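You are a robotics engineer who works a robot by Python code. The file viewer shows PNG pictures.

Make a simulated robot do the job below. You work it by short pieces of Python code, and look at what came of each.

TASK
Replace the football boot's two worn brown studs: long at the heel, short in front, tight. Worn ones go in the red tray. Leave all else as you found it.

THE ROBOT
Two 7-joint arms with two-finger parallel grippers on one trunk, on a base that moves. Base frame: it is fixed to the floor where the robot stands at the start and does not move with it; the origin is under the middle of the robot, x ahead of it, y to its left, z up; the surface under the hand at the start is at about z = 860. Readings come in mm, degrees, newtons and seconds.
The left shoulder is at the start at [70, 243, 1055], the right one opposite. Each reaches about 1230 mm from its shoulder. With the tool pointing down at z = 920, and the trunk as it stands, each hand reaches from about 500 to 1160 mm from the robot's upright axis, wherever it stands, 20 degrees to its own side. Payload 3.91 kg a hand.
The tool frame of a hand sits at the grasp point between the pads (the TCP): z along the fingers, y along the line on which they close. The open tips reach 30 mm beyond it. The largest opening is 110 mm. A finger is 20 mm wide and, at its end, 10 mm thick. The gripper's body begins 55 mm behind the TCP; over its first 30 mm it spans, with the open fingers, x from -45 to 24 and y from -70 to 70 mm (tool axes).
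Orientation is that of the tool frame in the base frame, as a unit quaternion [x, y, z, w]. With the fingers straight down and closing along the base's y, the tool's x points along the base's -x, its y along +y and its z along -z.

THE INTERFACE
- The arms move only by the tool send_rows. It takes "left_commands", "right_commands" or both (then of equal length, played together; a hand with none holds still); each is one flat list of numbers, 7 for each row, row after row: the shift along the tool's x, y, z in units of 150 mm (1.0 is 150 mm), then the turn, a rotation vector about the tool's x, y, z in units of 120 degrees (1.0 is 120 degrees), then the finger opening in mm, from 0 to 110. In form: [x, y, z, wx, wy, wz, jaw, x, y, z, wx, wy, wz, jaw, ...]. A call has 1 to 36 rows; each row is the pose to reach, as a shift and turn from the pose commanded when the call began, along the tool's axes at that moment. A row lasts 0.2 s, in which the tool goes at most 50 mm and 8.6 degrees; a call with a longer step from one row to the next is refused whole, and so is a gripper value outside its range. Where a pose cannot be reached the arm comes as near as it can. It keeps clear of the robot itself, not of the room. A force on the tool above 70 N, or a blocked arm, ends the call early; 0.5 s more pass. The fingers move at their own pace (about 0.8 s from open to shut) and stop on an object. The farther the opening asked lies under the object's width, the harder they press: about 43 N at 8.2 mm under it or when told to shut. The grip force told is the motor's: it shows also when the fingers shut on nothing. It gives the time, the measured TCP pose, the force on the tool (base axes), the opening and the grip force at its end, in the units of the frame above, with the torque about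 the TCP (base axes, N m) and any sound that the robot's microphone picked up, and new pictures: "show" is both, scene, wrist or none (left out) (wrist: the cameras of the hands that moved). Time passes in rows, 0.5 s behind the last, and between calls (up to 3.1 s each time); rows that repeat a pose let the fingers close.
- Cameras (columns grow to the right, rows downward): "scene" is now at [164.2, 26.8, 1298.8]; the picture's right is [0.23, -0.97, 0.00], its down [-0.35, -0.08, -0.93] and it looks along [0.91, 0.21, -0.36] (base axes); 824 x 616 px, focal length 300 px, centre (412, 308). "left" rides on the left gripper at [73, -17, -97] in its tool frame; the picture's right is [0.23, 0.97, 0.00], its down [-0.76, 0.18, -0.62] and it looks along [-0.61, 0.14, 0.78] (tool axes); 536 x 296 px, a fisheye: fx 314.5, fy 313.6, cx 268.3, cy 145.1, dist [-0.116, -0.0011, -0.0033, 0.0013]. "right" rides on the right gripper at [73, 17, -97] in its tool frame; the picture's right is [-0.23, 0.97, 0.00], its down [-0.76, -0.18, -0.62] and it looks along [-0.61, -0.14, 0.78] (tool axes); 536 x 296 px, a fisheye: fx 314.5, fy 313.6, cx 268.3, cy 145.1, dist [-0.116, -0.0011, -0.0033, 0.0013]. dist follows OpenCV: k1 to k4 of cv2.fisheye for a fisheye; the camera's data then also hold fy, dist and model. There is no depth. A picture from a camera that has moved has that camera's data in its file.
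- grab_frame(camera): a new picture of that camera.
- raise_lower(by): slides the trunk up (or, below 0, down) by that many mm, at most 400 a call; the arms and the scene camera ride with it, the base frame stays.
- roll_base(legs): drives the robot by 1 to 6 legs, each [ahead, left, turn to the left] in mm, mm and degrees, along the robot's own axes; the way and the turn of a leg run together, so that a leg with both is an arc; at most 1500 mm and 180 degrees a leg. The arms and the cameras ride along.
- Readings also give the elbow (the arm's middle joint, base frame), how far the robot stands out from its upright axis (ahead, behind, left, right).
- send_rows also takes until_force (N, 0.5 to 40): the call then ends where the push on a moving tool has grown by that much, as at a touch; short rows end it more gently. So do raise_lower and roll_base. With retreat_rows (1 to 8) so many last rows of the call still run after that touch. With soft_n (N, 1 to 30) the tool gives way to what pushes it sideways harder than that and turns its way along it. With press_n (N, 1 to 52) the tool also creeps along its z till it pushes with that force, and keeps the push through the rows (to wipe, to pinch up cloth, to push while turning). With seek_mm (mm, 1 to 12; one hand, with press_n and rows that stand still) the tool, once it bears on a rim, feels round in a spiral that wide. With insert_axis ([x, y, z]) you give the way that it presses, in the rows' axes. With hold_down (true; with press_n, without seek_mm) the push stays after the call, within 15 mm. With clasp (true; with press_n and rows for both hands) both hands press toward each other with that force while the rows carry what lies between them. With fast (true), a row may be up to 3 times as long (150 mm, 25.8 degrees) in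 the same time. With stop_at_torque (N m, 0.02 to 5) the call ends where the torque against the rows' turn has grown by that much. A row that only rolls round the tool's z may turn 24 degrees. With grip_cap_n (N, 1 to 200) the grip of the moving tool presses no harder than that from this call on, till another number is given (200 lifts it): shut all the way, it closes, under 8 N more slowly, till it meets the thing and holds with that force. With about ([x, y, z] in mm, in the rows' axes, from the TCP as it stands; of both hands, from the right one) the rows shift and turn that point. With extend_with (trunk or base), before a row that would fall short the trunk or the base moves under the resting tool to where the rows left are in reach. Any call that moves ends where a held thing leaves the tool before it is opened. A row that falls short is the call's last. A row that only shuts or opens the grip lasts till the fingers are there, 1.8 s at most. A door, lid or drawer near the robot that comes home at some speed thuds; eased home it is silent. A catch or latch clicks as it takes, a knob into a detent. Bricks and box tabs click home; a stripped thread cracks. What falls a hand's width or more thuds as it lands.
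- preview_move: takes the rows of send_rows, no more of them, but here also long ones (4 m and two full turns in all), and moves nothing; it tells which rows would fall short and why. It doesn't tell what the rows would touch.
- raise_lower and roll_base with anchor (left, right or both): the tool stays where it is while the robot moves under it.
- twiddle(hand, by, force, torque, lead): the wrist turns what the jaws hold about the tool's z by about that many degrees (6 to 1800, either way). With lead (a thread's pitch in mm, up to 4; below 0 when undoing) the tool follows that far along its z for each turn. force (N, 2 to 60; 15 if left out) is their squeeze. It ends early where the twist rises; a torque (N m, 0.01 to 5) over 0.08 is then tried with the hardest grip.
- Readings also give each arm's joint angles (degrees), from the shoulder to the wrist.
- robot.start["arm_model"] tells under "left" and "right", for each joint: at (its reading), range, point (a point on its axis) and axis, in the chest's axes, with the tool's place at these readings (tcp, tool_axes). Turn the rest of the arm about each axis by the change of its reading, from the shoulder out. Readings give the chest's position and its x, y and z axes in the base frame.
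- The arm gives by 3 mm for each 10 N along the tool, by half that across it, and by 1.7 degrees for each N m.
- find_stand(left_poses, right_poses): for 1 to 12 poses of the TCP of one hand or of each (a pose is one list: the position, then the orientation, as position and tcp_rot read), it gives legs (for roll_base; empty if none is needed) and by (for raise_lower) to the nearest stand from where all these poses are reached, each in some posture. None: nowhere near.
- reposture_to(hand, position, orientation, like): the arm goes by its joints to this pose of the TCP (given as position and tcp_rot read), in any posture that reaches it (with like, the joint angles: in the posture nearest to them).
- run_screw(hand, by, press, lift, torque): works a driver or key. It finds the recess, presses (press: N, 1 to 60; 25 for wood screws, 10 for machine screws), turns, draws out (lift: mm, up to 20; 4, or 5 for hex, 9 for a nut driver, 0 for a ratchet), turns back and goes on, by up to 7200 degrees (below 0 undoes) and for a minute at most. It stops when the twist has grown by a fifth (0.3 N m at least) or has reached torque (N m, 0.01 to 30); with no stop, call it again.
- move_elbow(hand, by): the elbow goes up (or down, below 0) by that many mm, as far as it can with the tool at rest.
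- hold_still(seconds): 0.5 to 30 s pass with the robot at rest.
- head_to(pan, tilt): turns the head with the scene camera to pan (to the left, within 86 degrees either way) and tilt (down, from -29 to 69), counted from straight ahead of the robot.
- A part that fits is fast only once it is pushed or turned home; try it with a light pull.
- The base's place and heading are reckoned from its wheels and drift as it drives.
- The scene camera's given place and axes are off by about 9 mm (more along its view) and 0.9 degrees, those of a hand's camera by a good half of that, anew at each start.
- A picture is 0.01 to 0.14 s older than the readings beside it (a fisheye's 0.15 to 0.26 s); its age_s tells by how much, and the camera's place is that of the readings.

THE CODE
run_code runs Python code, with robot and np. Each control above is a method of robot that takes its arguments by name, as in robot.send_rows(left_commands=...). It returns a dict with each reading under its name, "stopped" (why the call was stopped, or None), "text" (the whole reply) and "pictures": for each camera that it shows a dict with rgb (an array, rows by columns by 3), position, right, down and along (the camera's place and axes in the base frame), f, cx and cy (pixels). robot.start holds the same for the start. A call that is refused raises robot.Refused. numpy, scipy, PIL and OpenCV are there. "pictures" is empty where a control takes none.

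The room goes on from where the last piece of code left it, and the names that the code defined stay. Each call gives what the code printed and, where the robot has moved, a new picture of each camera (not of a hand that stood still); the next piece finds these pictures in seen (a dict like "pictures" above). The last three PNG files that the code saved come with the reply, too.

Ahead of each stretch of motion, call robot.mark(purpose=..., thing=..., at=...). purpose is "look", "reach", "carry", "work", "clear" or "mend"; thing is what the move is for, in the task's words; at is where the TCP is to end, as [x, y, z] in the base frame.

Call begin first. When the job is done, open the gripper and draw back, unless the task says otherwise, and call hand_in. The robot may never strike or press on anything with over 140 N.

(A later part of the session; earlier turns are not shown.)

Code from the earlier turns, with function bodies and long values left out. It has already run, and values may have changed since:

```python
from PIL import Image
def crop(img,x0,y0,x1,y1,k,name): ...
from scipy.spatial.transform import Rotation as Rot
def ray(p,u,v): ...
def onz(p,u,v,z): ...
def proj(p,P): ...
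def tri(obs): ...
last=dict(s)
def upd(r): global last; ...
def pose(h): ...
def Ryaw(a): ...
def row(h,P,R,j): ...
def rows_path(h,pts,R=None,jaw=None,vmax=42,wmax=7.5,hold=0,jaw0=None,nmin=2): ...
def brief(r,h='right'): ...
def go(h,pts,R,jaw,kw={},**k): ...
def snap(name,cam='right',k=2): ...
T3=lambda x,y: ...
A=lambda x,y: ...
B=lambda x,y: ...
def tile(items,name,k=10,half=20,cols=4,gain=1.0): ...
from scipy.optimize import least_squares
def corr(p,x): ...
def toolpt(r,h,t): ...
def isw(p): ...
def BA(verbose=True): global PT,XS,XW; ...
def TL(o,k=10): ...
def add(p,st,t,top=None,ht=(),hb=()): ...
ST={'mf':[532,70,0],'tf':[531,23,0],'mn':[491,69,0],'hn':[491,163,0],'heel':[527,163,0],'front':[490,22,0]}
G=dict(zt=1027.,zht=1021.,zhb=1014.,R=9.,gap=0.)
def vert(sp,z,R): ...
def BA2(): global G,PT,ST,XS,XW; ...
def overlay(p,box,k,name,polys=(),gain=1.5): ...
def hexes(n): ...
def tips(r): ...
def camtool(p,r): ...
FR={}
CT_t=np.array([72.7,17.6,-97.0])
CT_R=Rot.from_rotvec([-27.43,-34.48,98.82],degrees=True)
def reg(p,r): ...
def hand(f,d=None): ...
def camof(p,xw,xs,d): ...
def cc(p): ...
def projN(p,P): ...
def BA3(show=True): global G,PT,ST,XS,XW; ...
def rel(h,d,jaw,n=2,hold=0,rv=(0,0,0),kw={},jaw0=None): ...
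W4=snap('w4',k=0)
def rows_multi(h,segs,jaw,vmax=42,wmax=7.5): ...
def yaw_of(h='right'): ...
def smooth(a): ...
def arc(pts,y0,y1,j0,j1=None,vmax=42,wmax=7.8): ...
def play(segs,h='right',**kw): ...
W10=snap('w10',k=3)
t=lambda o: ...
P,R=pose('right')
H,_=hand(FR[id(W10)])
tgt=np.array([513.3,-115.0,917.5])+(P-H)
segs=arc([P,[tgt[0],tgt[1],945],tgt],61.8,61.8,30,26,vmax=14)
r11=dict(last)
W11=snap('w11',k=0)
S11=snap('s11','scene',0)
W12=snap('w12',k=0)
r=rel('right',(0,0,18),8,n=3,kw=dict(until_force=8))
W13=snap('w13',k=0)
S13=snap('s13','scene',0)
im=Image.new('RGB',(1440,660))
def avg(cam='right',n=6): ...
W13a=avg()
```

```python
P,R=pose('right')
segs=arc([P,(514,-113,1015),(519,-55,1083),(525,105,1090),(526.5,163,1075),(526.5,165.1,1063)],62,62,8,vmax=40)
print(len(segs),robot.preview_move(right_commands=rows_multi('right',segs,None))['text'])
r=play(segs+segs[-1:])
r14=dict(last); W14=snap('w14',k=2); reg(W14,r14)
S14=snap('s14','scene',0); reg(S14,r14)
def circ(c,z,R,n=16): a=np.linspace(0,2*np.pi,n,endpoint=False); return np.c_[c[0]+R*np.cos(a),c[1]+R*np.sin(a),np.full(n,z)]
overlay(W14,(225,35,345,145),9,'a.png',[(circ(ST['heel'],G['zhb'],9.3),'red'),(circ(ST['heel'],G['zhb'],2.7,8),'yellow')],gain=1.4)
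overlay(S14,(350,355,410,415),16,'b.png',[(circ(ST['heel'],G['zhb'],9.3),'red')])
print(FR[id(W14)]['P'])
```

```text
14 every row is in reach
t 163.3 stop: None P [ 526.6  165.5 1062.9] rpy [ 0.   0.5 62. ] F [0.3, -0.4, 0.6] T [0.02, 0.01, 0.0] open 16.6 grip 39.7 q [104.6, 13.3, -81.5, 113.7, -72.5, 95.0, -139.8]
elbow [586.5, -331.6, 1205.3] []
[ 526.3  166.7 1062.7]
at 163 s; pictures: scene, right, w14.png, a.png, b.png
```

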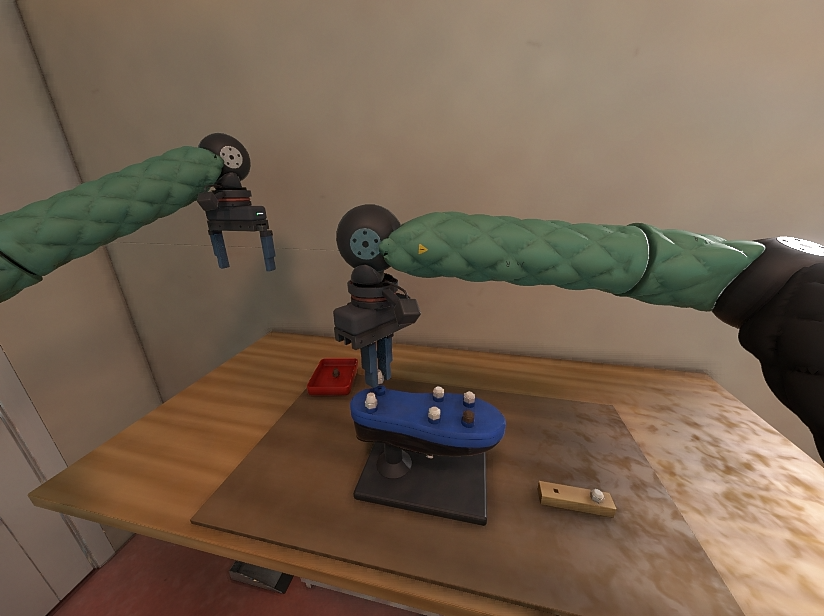

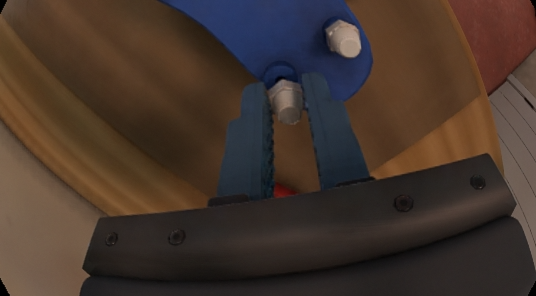

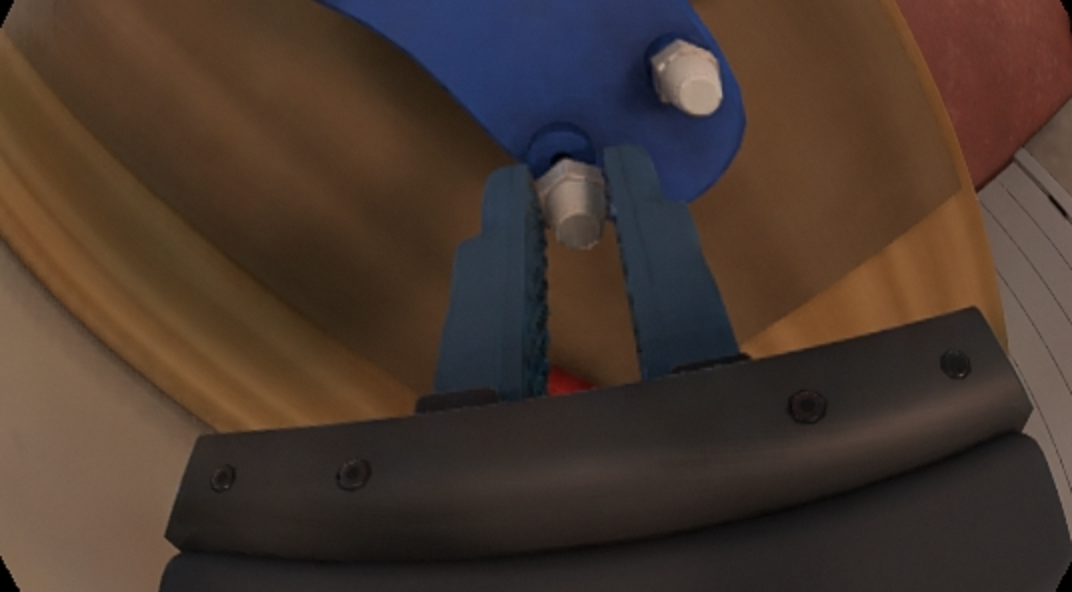

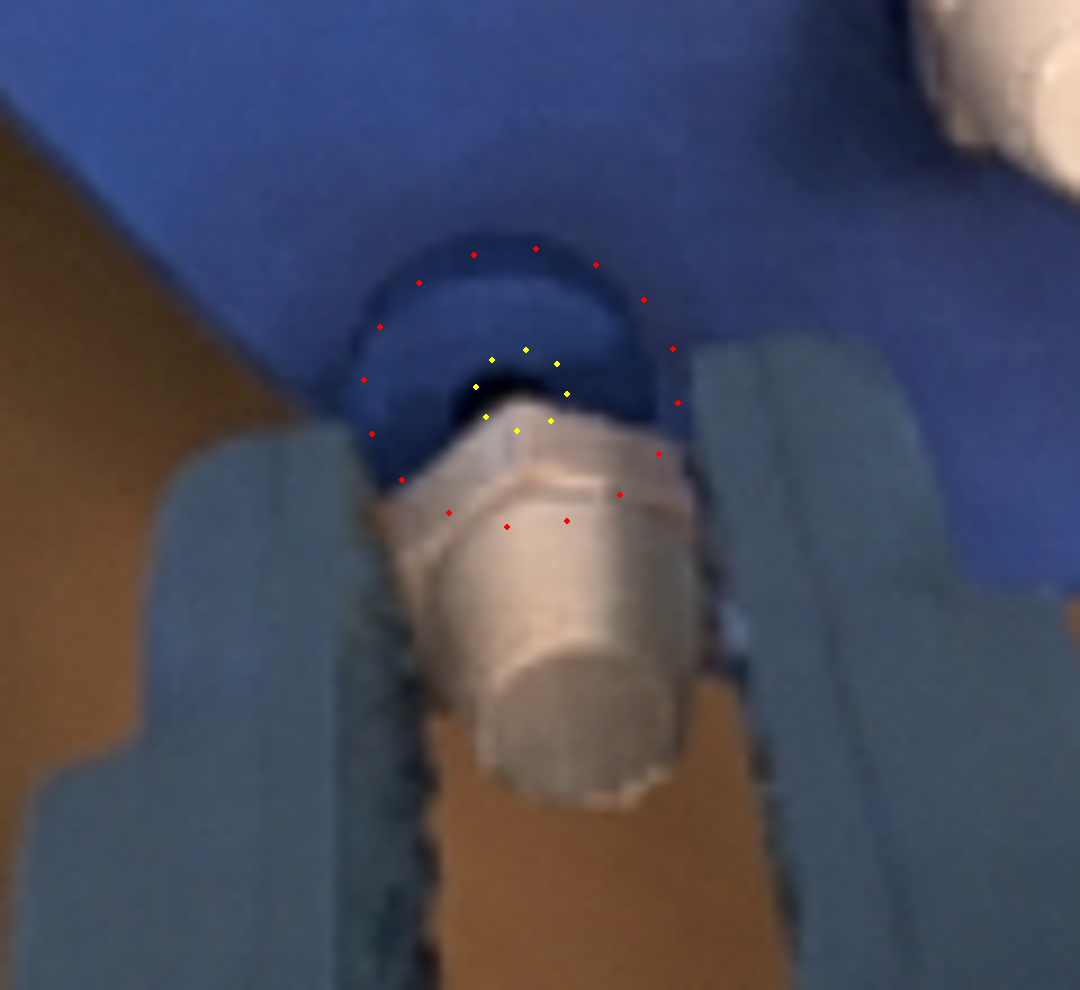

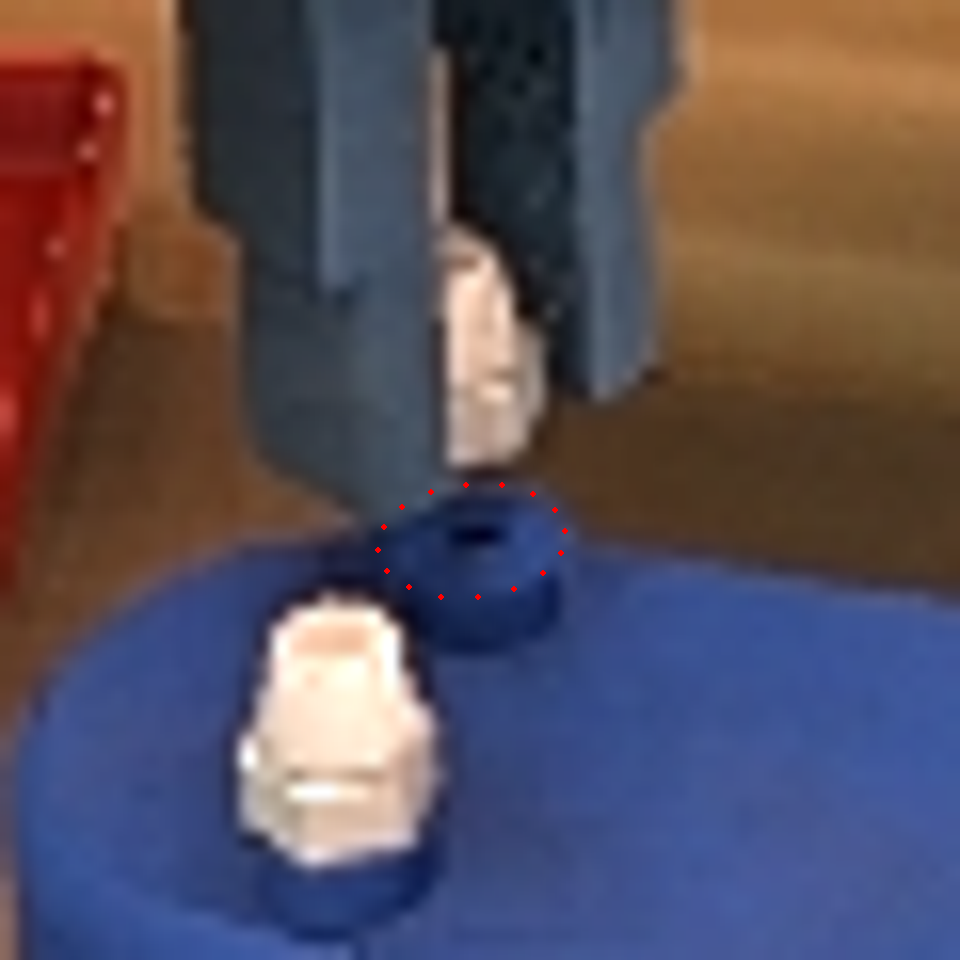

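```python
def toolcam(p):
    q=dict(p); q['position']=CT_t.copy(); q['right'],q['down'],q['along']=CT_R.as_matrix().T
    return corr(q,XW)
TC=toolcam(W14)
def fit_inhand(hb,top,L,z0=32.,sz=0.8):
    def model(x):
        Rr=Rot.from_euler('xyz',x[3:6],degrees=True); c=x[:3]
        a=np.radians(60*np.arange(6)); V=c+Rr.apply(np.c_[9.05*np.cos(a),9.05*np.sin(a),np.zeros(6)])
        return V,c+Rr.apply([0,0,-L]),c+Rr.apply([0,0,6])
    def res(x):
        V,T,_=model(x); out=[[(x[2]-z0)/sz],x[3:5]/3,[x[5]/5]]
        E=projN(TC,V)
        for q in hb: e=E-q; out.append(e[np.argmin((e**2).sum(1))]/0.5)
        if top is not None: out.append((projN(TC,T)[0]-top)/0.3)
        return np.concatenate(out)
    o=least_squares(res,[0,0,z0,0,0,0]); print('hex',o.x.round(2).tolist(),'shank end',model(o.x)[2].round(2).tolist(),'cost',round(o.cost,2)); return o.x,model(o.x)[2]
t13=TL((258,71),13)
fit_inhand([t13(315,75),t13(535,135),t13(130,215)],t13(383,548),19.3)
xin,se=fit_inhand([t13(330,100),t13(555,165),t13(137,245)],t13(408,580),19.3,z0=31.3)
fit_inhand([t13(325,75),t13(545,145),t13(132,220)],None,19.3)
H,RH=hand(FR[id(W14)])
tt=TL((225,35),9)
hole=onz(cc(W14),*tt(505,418),G['zhb']); print('hole',hole,'hand',H,'shank end',H+RH.apply(se),'offset',hole-(H+RH.apply(se)))
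```

```text
hex [-0.15, -0.32, 32.25, -0.13, -0.49, 0.13] shank end [-0.2, -0.3, 38.25] cost 1.15
hex [-0.92, -0.07, 31.25, 1.03, -0.4, 0.99] shank end [-0.96, -0.18, 37.25] cost 0.65
hex [-0.28, -0.23, 32.02, 1.15, -0.01, 1.72] shank end [-0.28, -0.35, 38.02] cost 0.68
hole [ 528.5  166.3 1015.9] hand [ 526.3  166.7 1062.7] shank end [ 526.8  167.3 1025.5] offset [ 1.7 -1.  -9.6]
at 163 s; pictures: none, as the robot has not moved
```

```python
P,R=pose('right')
d=np.array([1.5,-0.9,0])
R2=Rot.from_rotvec([0,-0.25,0],degrees=True)*R
segs=[(P+d+[0,0,-2],R2,8)]+[(P+d+[0,0,-z],R2,8) for z in (4,5.5,7,8,9,10,11,12,13,14)]
r=play(segs,until_force=3)
r15=dict(last); W15=snap('w15',k=0); reg(W15,r15); print(FR[id(W15)]['P'])
S15=snap('s15','scene',0); reg(S15,r15)
overlay(W15,(225,35,345,145),9,'a.png',[],gain=1.4)
overlay(S15,(350,355,410,415),16,'b.png',[])
```

```text
t 165.8 stop: stopped in row 10 (right hand): the force on the tool changed by as much as was asked; the commanded pose now lies on the row's line, as far along as the tool got P [ 527.1  165.7 1049.8] rpy [-0.1  0.3 62. ] F [-1.4, 0.7, 1.1] T [0.08, 0.22, 0.01] open 16.6 grip 39.7 q [103.8, 13.5, -82.1, 114.2, -73.5, 94.4, -139.7]
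elbow [588.6, -334.3, 1196.2] []
[ 527.5  165.7 1050.2]
at 166 s; pictures: scene, right, a.png, b.png
```

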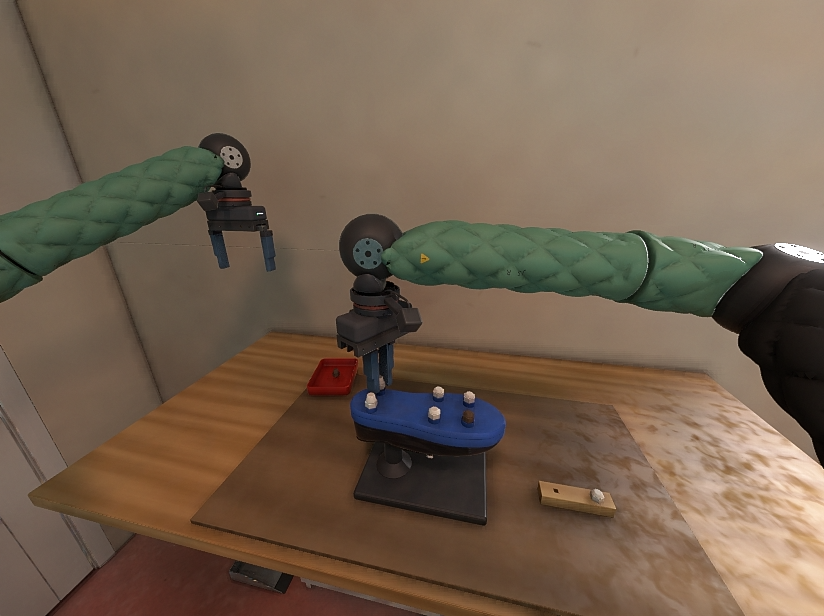

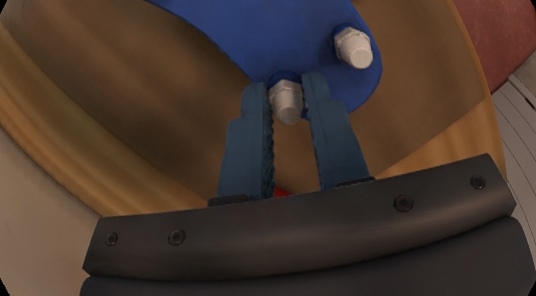

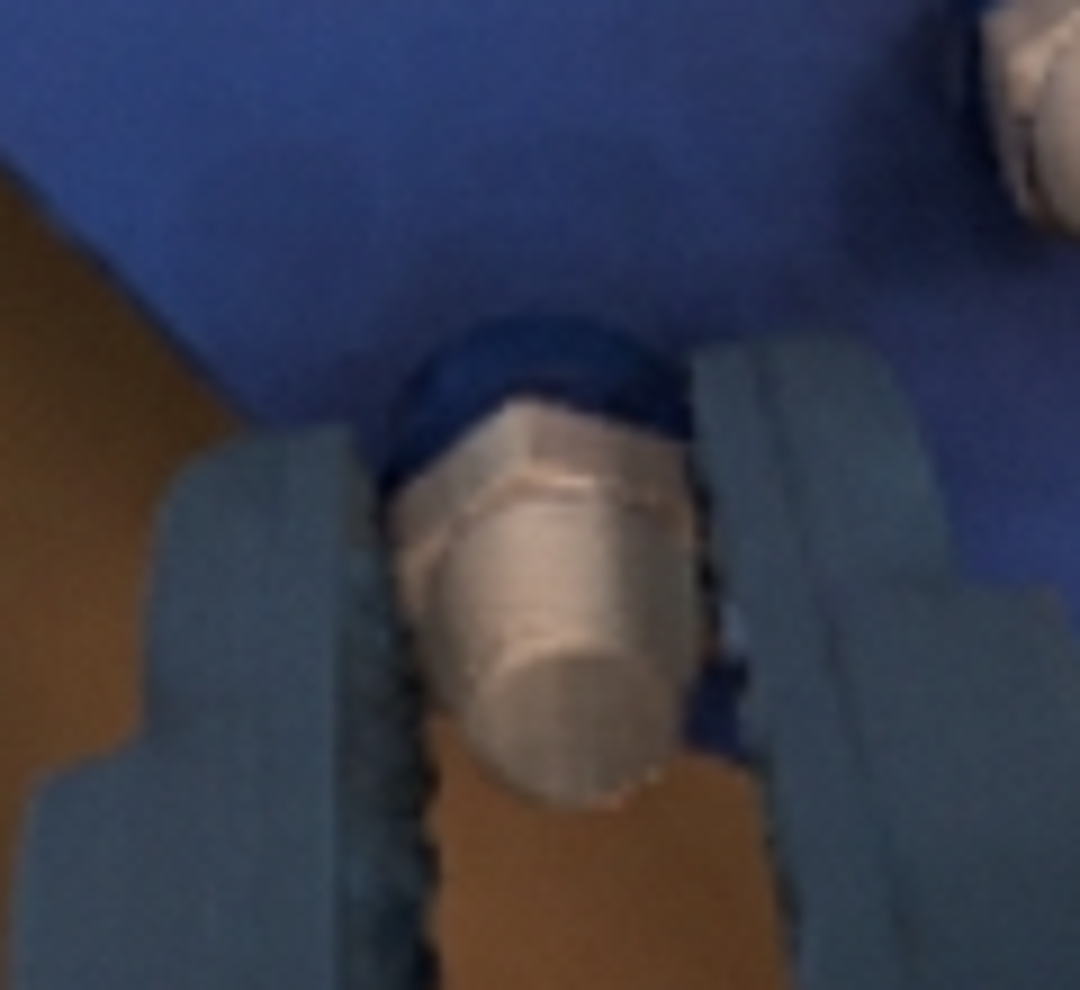

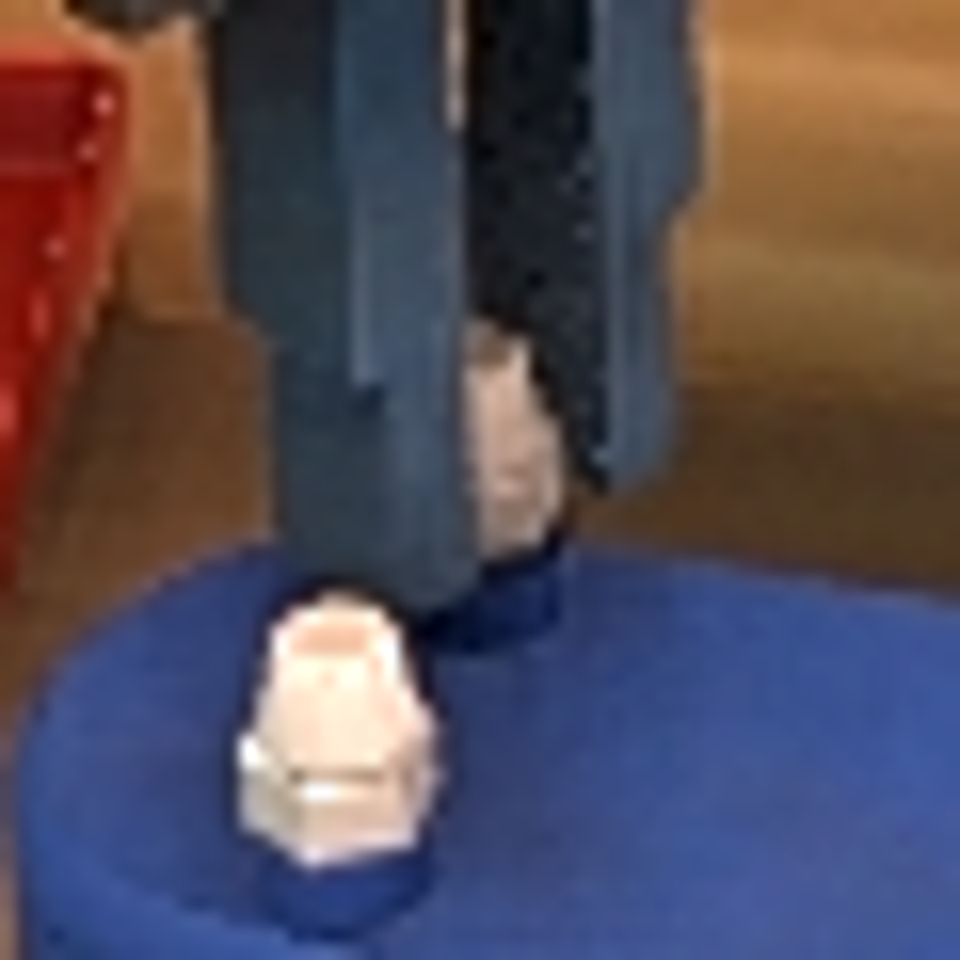

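```python
robot.mark(purpose='work',thing='long new stud in the heel socket',at=[526.7,165.5,1048])
n=29; cmd=[]
for i in range(1,n+1): cmd+=[0,0,0,0,0,(240*i/n)/120,8]
r=upd(robot.send_rows(right_commands=cmd,press_n=4,about=[-0.9,-0.1,0],stop_at_torque=0.2)); brief(r); print('\n'.join(l for l in r['text'].split('\n') if not l.startswith('left')))
r16=dict(last); W16=snap('w16',k=0); reg(W16,r16); print(FR[id(W16)]['P'])
S16=snap('s16','scene',0); reg(S16,r16)
overlay(W16,(225,35,345,145),9,'a.png',[],gain=1.4)
overlay(S16,(350,355,410,415),16,'b.png',[])
```

```text
t 172.0 stop: None P [ 527.7  164.9 1050.5] rpy [   0.5   -0.  -177.7] F [-5.2, -1.0, 6.2] T [-0.08, 0.21, -0.03] open 16.6 grip 40.5 q [127.7, 11.9, -104.9, 113.9, -57.7, 71.7, 89.5]
time_s: 172.0
right_position: [527.7, 164.9, 1050.5]
right_tcp_rot: [1.0, 0.02, 0.0, 0.004]
right_contact_force: [-5.2, -1.0, 6.2]
right_wrist_torque: [-0.08, 0.21, -0.03]
right_opening: 16.6
right_grip_force: 40.5
right_joint angles: [127.7, 11.9, -104.9, 113.9, -57.7, 71.7, 89.5]
right_elbow: [501.6, -318.0, 1383.8]
right joints allow a turn about the tool's z of: [130.0, -270.0]
trunk travel left (down, up): [-509.0, 431.0]
robot x, y, heading: [1.7, 2.1, 0.0]
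stands out: [765.0, 270.0, 816.0, 395.0]
chest position: [8.6, 3.7, 1063.2]
chest axes: [[1.0, -0.0001, -0.0072], [0.0, 1.0, -0.0041], [0.0072, 0.0041, 1.0]]
head pan, tilt: [13.1, 20.6]
[ 527.6  165.9 1050. ]
at 172 s; pictures: scene, right, a.png, b.png
```

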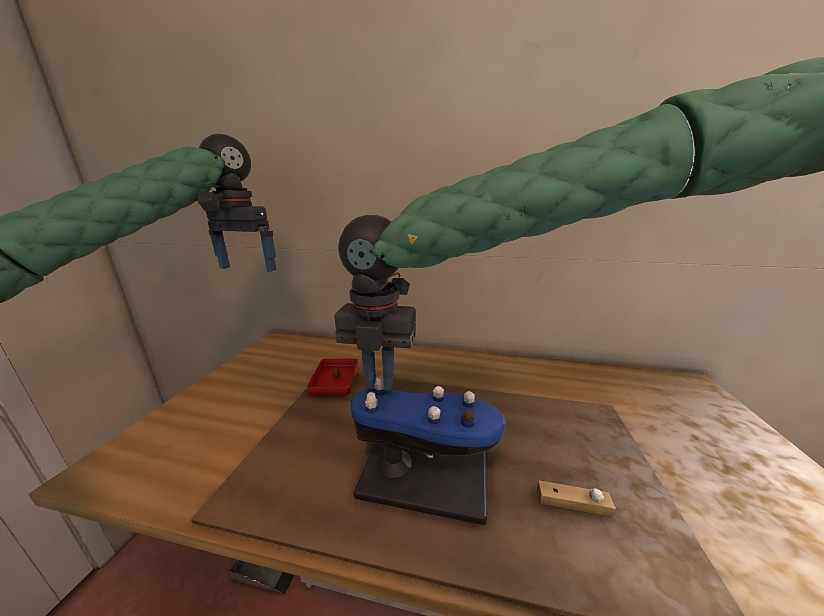

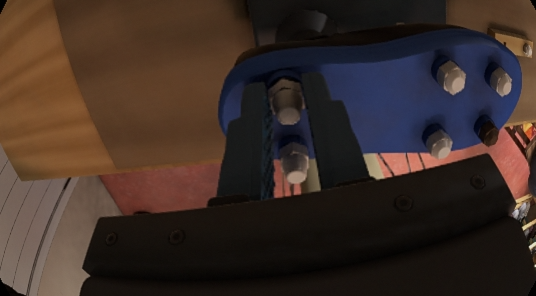

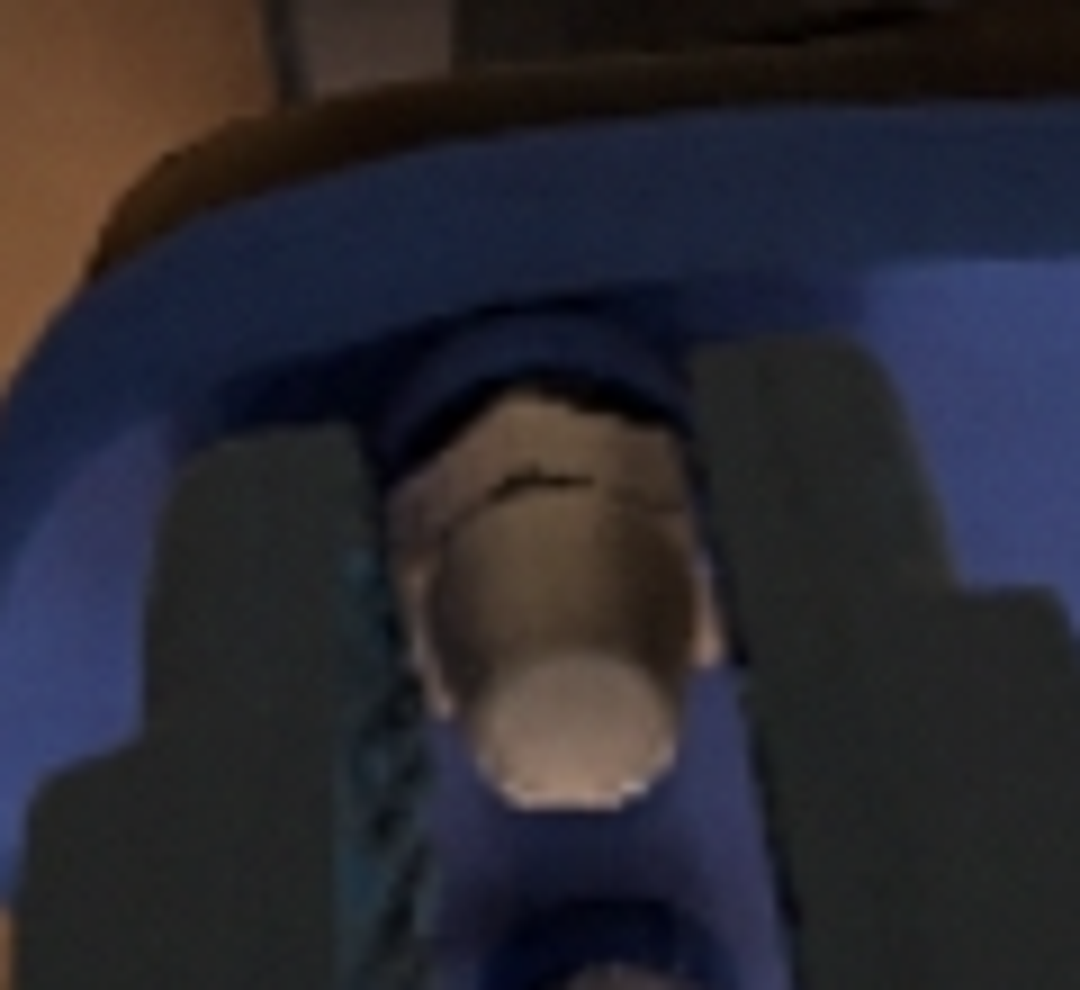

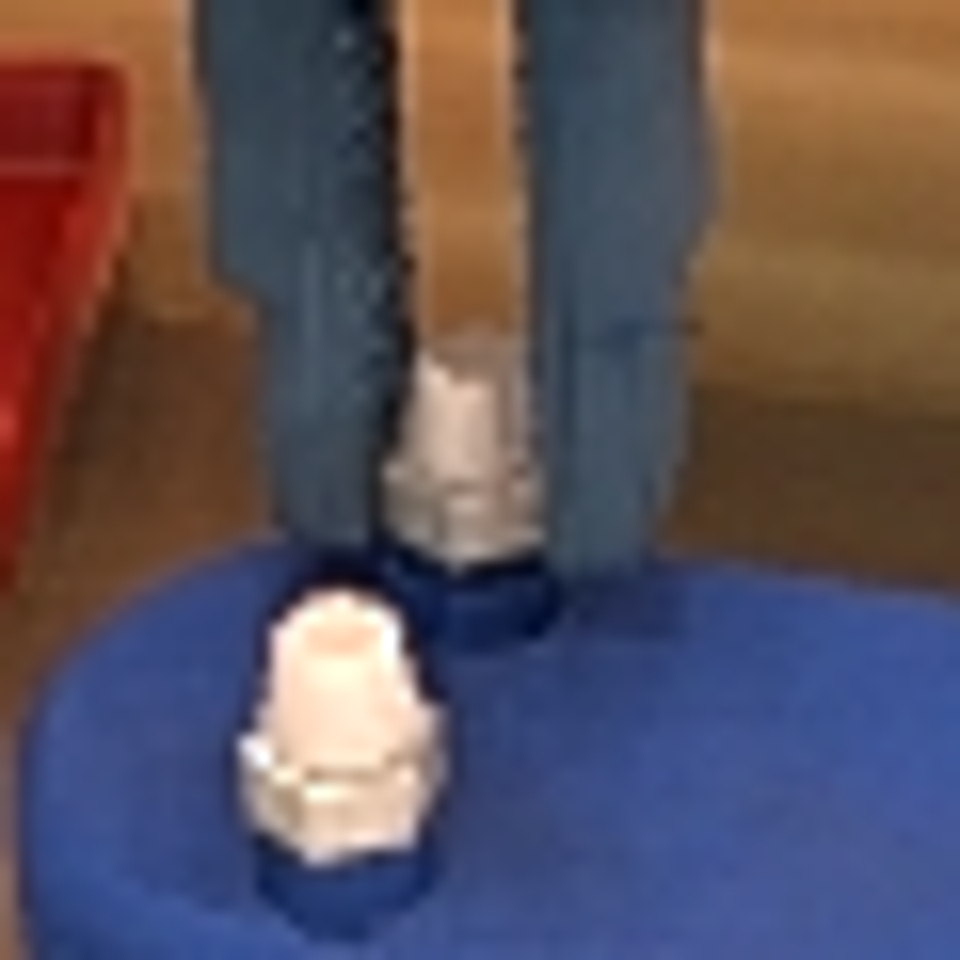

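```python
r=rel('right',(-1.3,-0.1,3.0),8,n=2,hold=2,rv=(-0.2,0.1,0))
print(r.get('right_mean force'))
r17=dict(last); W17=snap('w17',k=0); reg(W17,r17); print(FR[id(W17)]['P'])
overlay(W17,(225,35,345,145),9,'a.png',[],gain=1.4)
```

```text
t 172.9 stop: None P [ 527.7  164.9 1050.5] rpy [   0.5   -0.  -177.8] F [1.4, 1.3, -2.1] T [0.03, 0.03, -0.02] open 16.6 grip 39.5 q [127.8, 12.0, -104.9, 114.1, -57.7, 71.7, 89.7]
[0.97, 1.46, -1.88]
[ 527.6  165.8 1050. ]
at 173 s; pictures: scene, a.png
```

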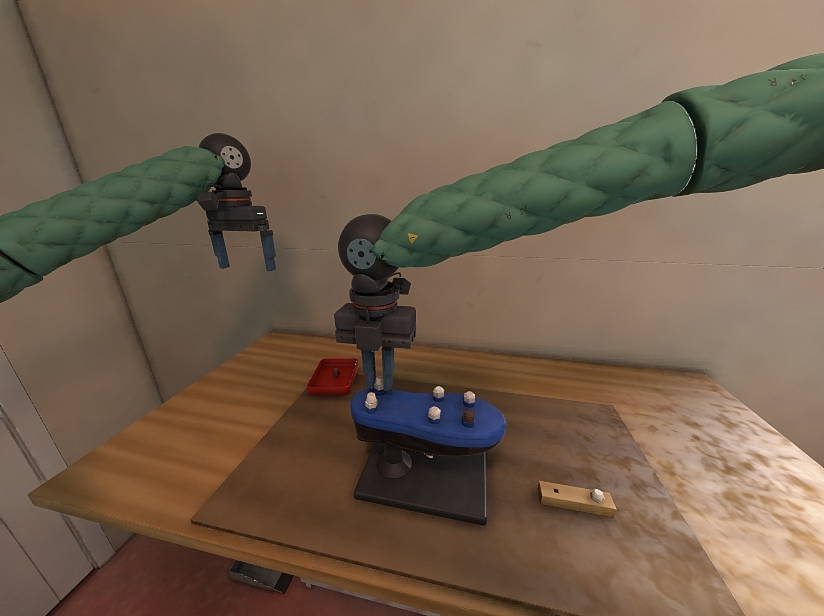

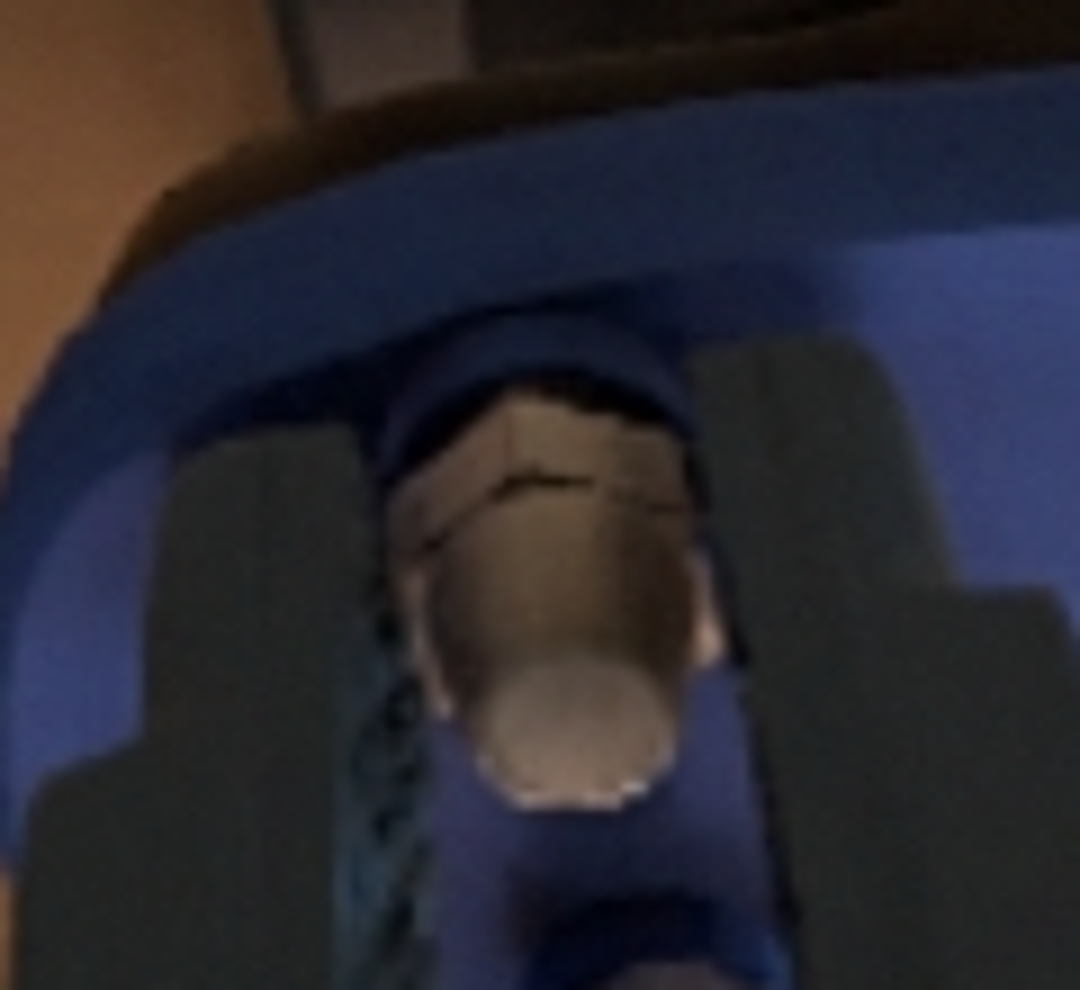

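```python
def tw(by,force,torque,lead):
    r=upd(robot.twiddle(hand='right',by=by,force=force,torque=torque,lead=lead)); brief(r)
    print([l for l in r['text'].split('\n') if not l.startswith(('left','chest','head','robot','stands','right_pos','right_tcp','right_joint','right_open','right_grip','right_contact','right_wrist','trunk'))]); return r
r=tw(1800,20,0.7,0.75)
r18=dict(last); W18=snap('w18',k=0); reg(W18,r18); print(FR[id(W18)]['P'])
S18=snap('s18','scene',0); reg(S18,r18)
overlay(W18,(225,35,345,145),9,'a.png',[],gain=1.4)
overlay(S18,(350,355,410,415),16,'b.png',[])
```

```text
t 231.3 stop: None P [ 527.   165.8 1046. ] rpy [-0.9  0.7 70.9] F [-0.7, 0.2, -0.7] T [0.0, 0.04, 0.03] open 27.5 grip 0.1 q [154.8, -2.7, -130.3, 114.2, -24.5, 49.4, 172.9]
['time_s: 231.3', 'right_mean force: [-0.56, 0.15, -0.13]', 'right_elbow: [323.2, -191.7, 1540.2]', 'fingers rolled: 1010.0', 'strokes: 7']
[ 527.9  166.  1046.5]
at 231 s; pictures: scene, right, a.png, b.png
```

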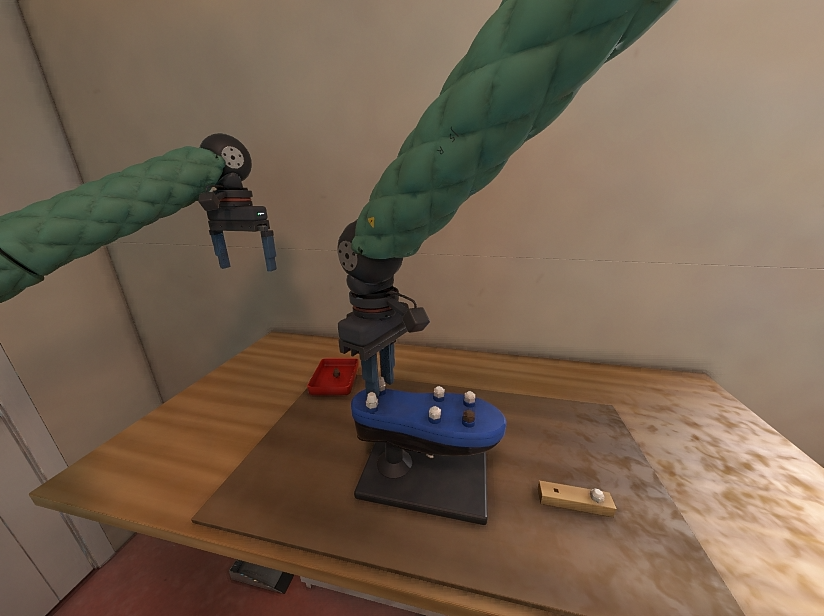

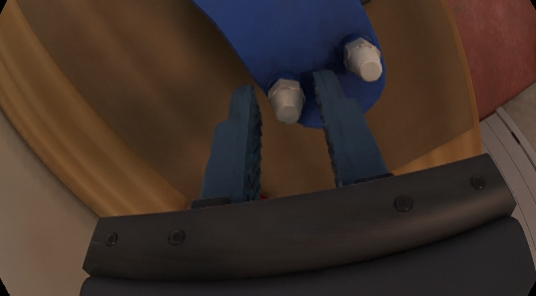

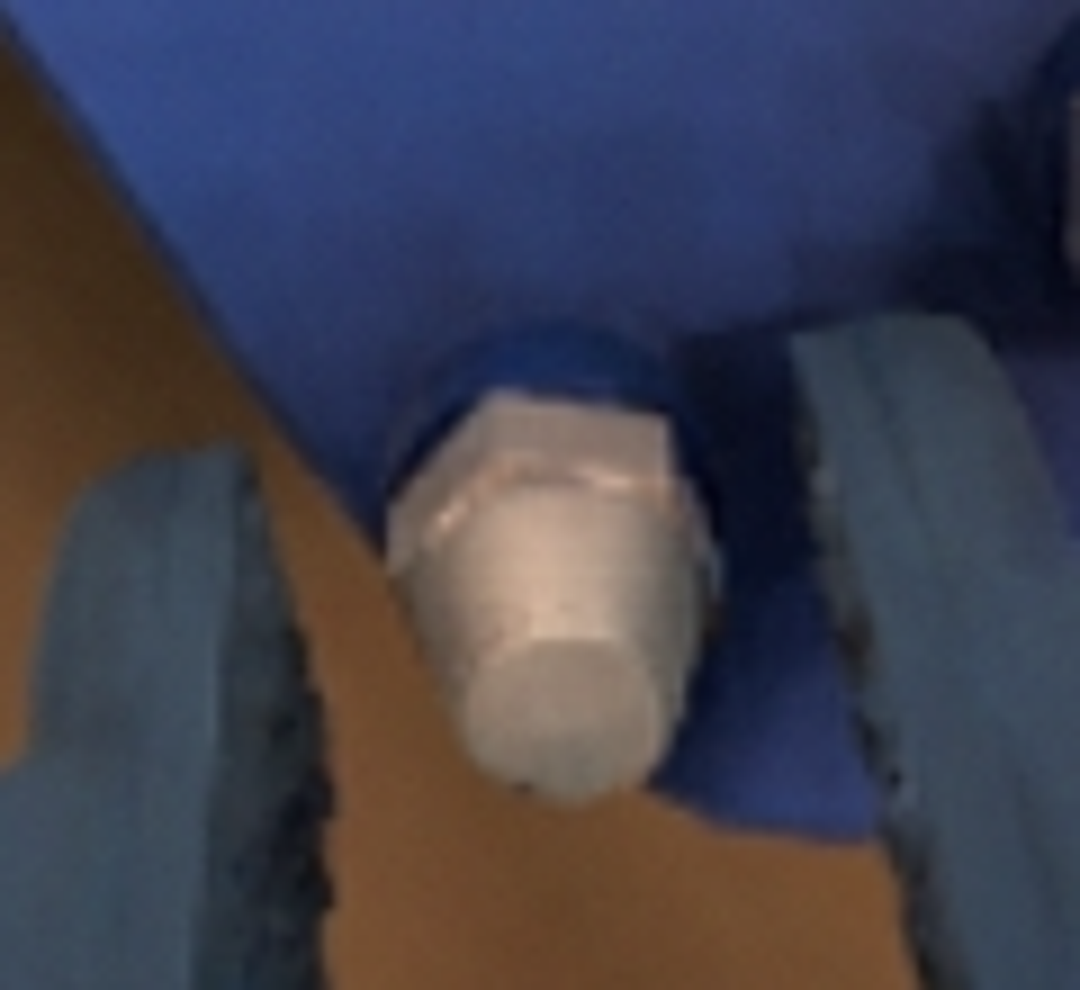

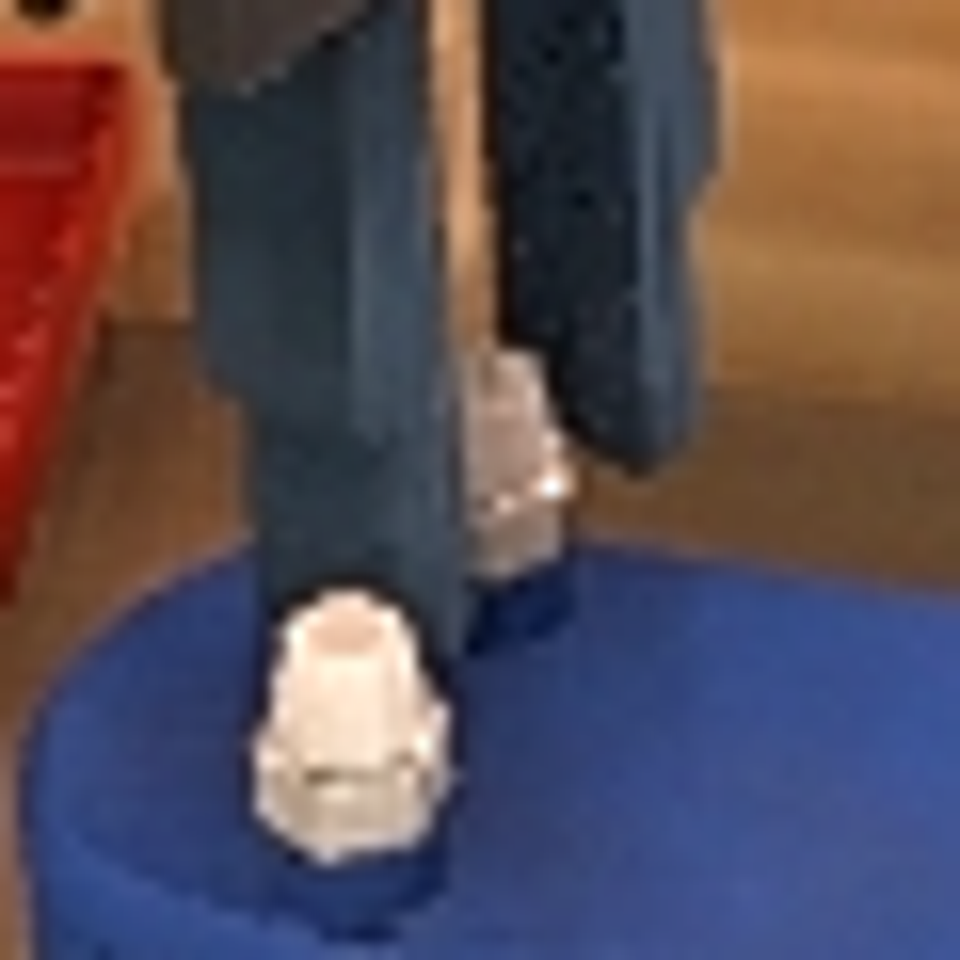

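```python
def fit_hex(hb,top,L,z0,sz=1.0,a0=0):
    def model(x):
        c=x[:3]; a=np.radians(x[3]+60*np.arange(6)); V=c+np.c_[9.05*np.cos(a),9.05*np.sin(a),np.zeros(6)]
        return V,c+[0,0,-L]
    def res(x):
        V,T=model(x); out=[[(x[2]-z0)/sz]]
        E=projN(TC,V)
        for q in hb: e=E-q; out.append(e[np.argmin((e**2).sum(1))]/0.5)
        if top is not None: out.append((projN(TC,T)[0]-top)/0.5)
        return np.concatenate(out)
    o=least_squares(res,[0,0,z0,a0]); print('hex (tool frame)',o.x.round(2).tolist(),'cost',round(o.cost,2)); return o.x
x=fit_hex([tt(492,388),tt(668,413),tt(385,520)],tt(563,718),19.3,30.5)
x=fit_hex([tt(492,388),tt(668,413),tt(385,520)],None,19.3,30.5)
overlay(W18,(320,25,400,105),10,'a.png',[(vert(ST['hn'],G['zht'],G['R']),'yellow'),(vert(ST['hn'],G['zhb'],G['R']),'red')],gain=1.2)
```

```text
hex (tool frame) [-0.0, 0.0, 30.43, -9.43] cost 7.03
hex (tool frame) [0.23, 0.31, 29.75, -10.61] cost 3.12
at 231 s; pictures: a.png
```

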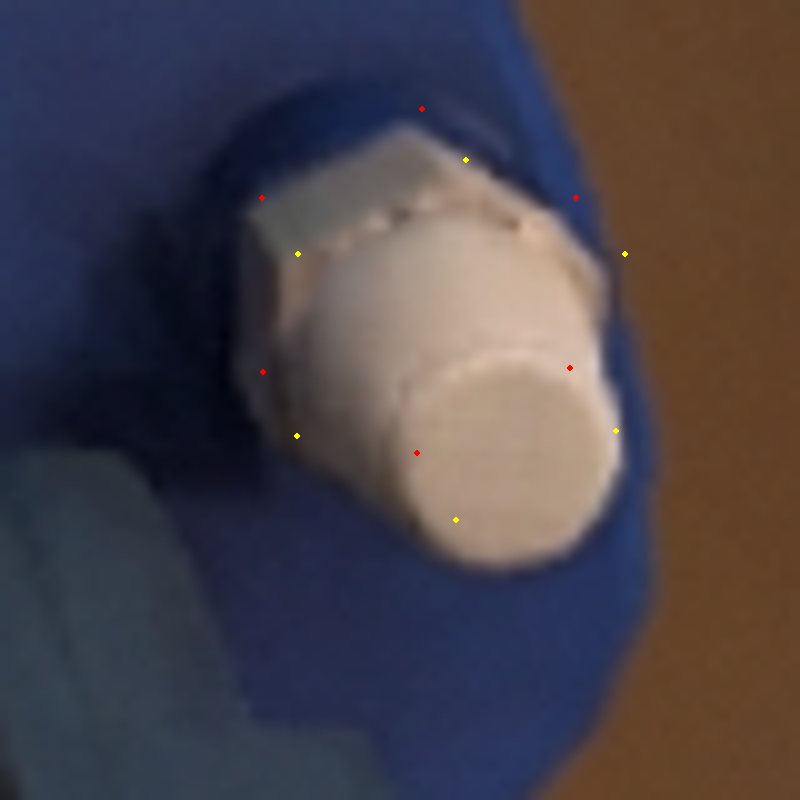

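```python
cmd=[0,0,-2/150,0,0,-8/120,27.5]
n=13
for i in range(1,n+1): cmd+=[0,0,-2/150,0,0,-(8+302*i/n)/120,27.5]
r=upd(robot.send_rows(right_commands=cmd)); brief(r); print([l for l in r['text'].split('\n') if 'allow' in l or 'elbow' in l])
r19=dict(last); W19=snap('w19',k=0); reg(W19,r19); print(FR[id(W19)]['P'])
S19=snap('s19','scene',0); reg(S19,r19)
overlay(W19,(225,35,345,145),9,'a.png',[],gain=1.4)
overlay(S19,(350,355,410,415),16,'b.png',[])
```

```text
t 234.6 stop: None P [ 527.1  167.  1048.4] rpy [-0.7 -0.1 21.2] F [-0.3, -0.8, 0.1] T [0.02, -0.02, 0.0] open 27.5 grip 0.0 q [106.8, 13.5, -85.1, 114.2, -72.2, 91.8, -99.6]
['left_elbow: [289.2, 727.0, 1164.2]', 'right_elbow: [582.7, -334.2, 1221.2]', "right joints allow a turn about the tool's z of: [330.0, -70.0]"]
[ 526.7  166.6 1049. ]
at 235 s; pictures: scene, right, a.png, b.png
```

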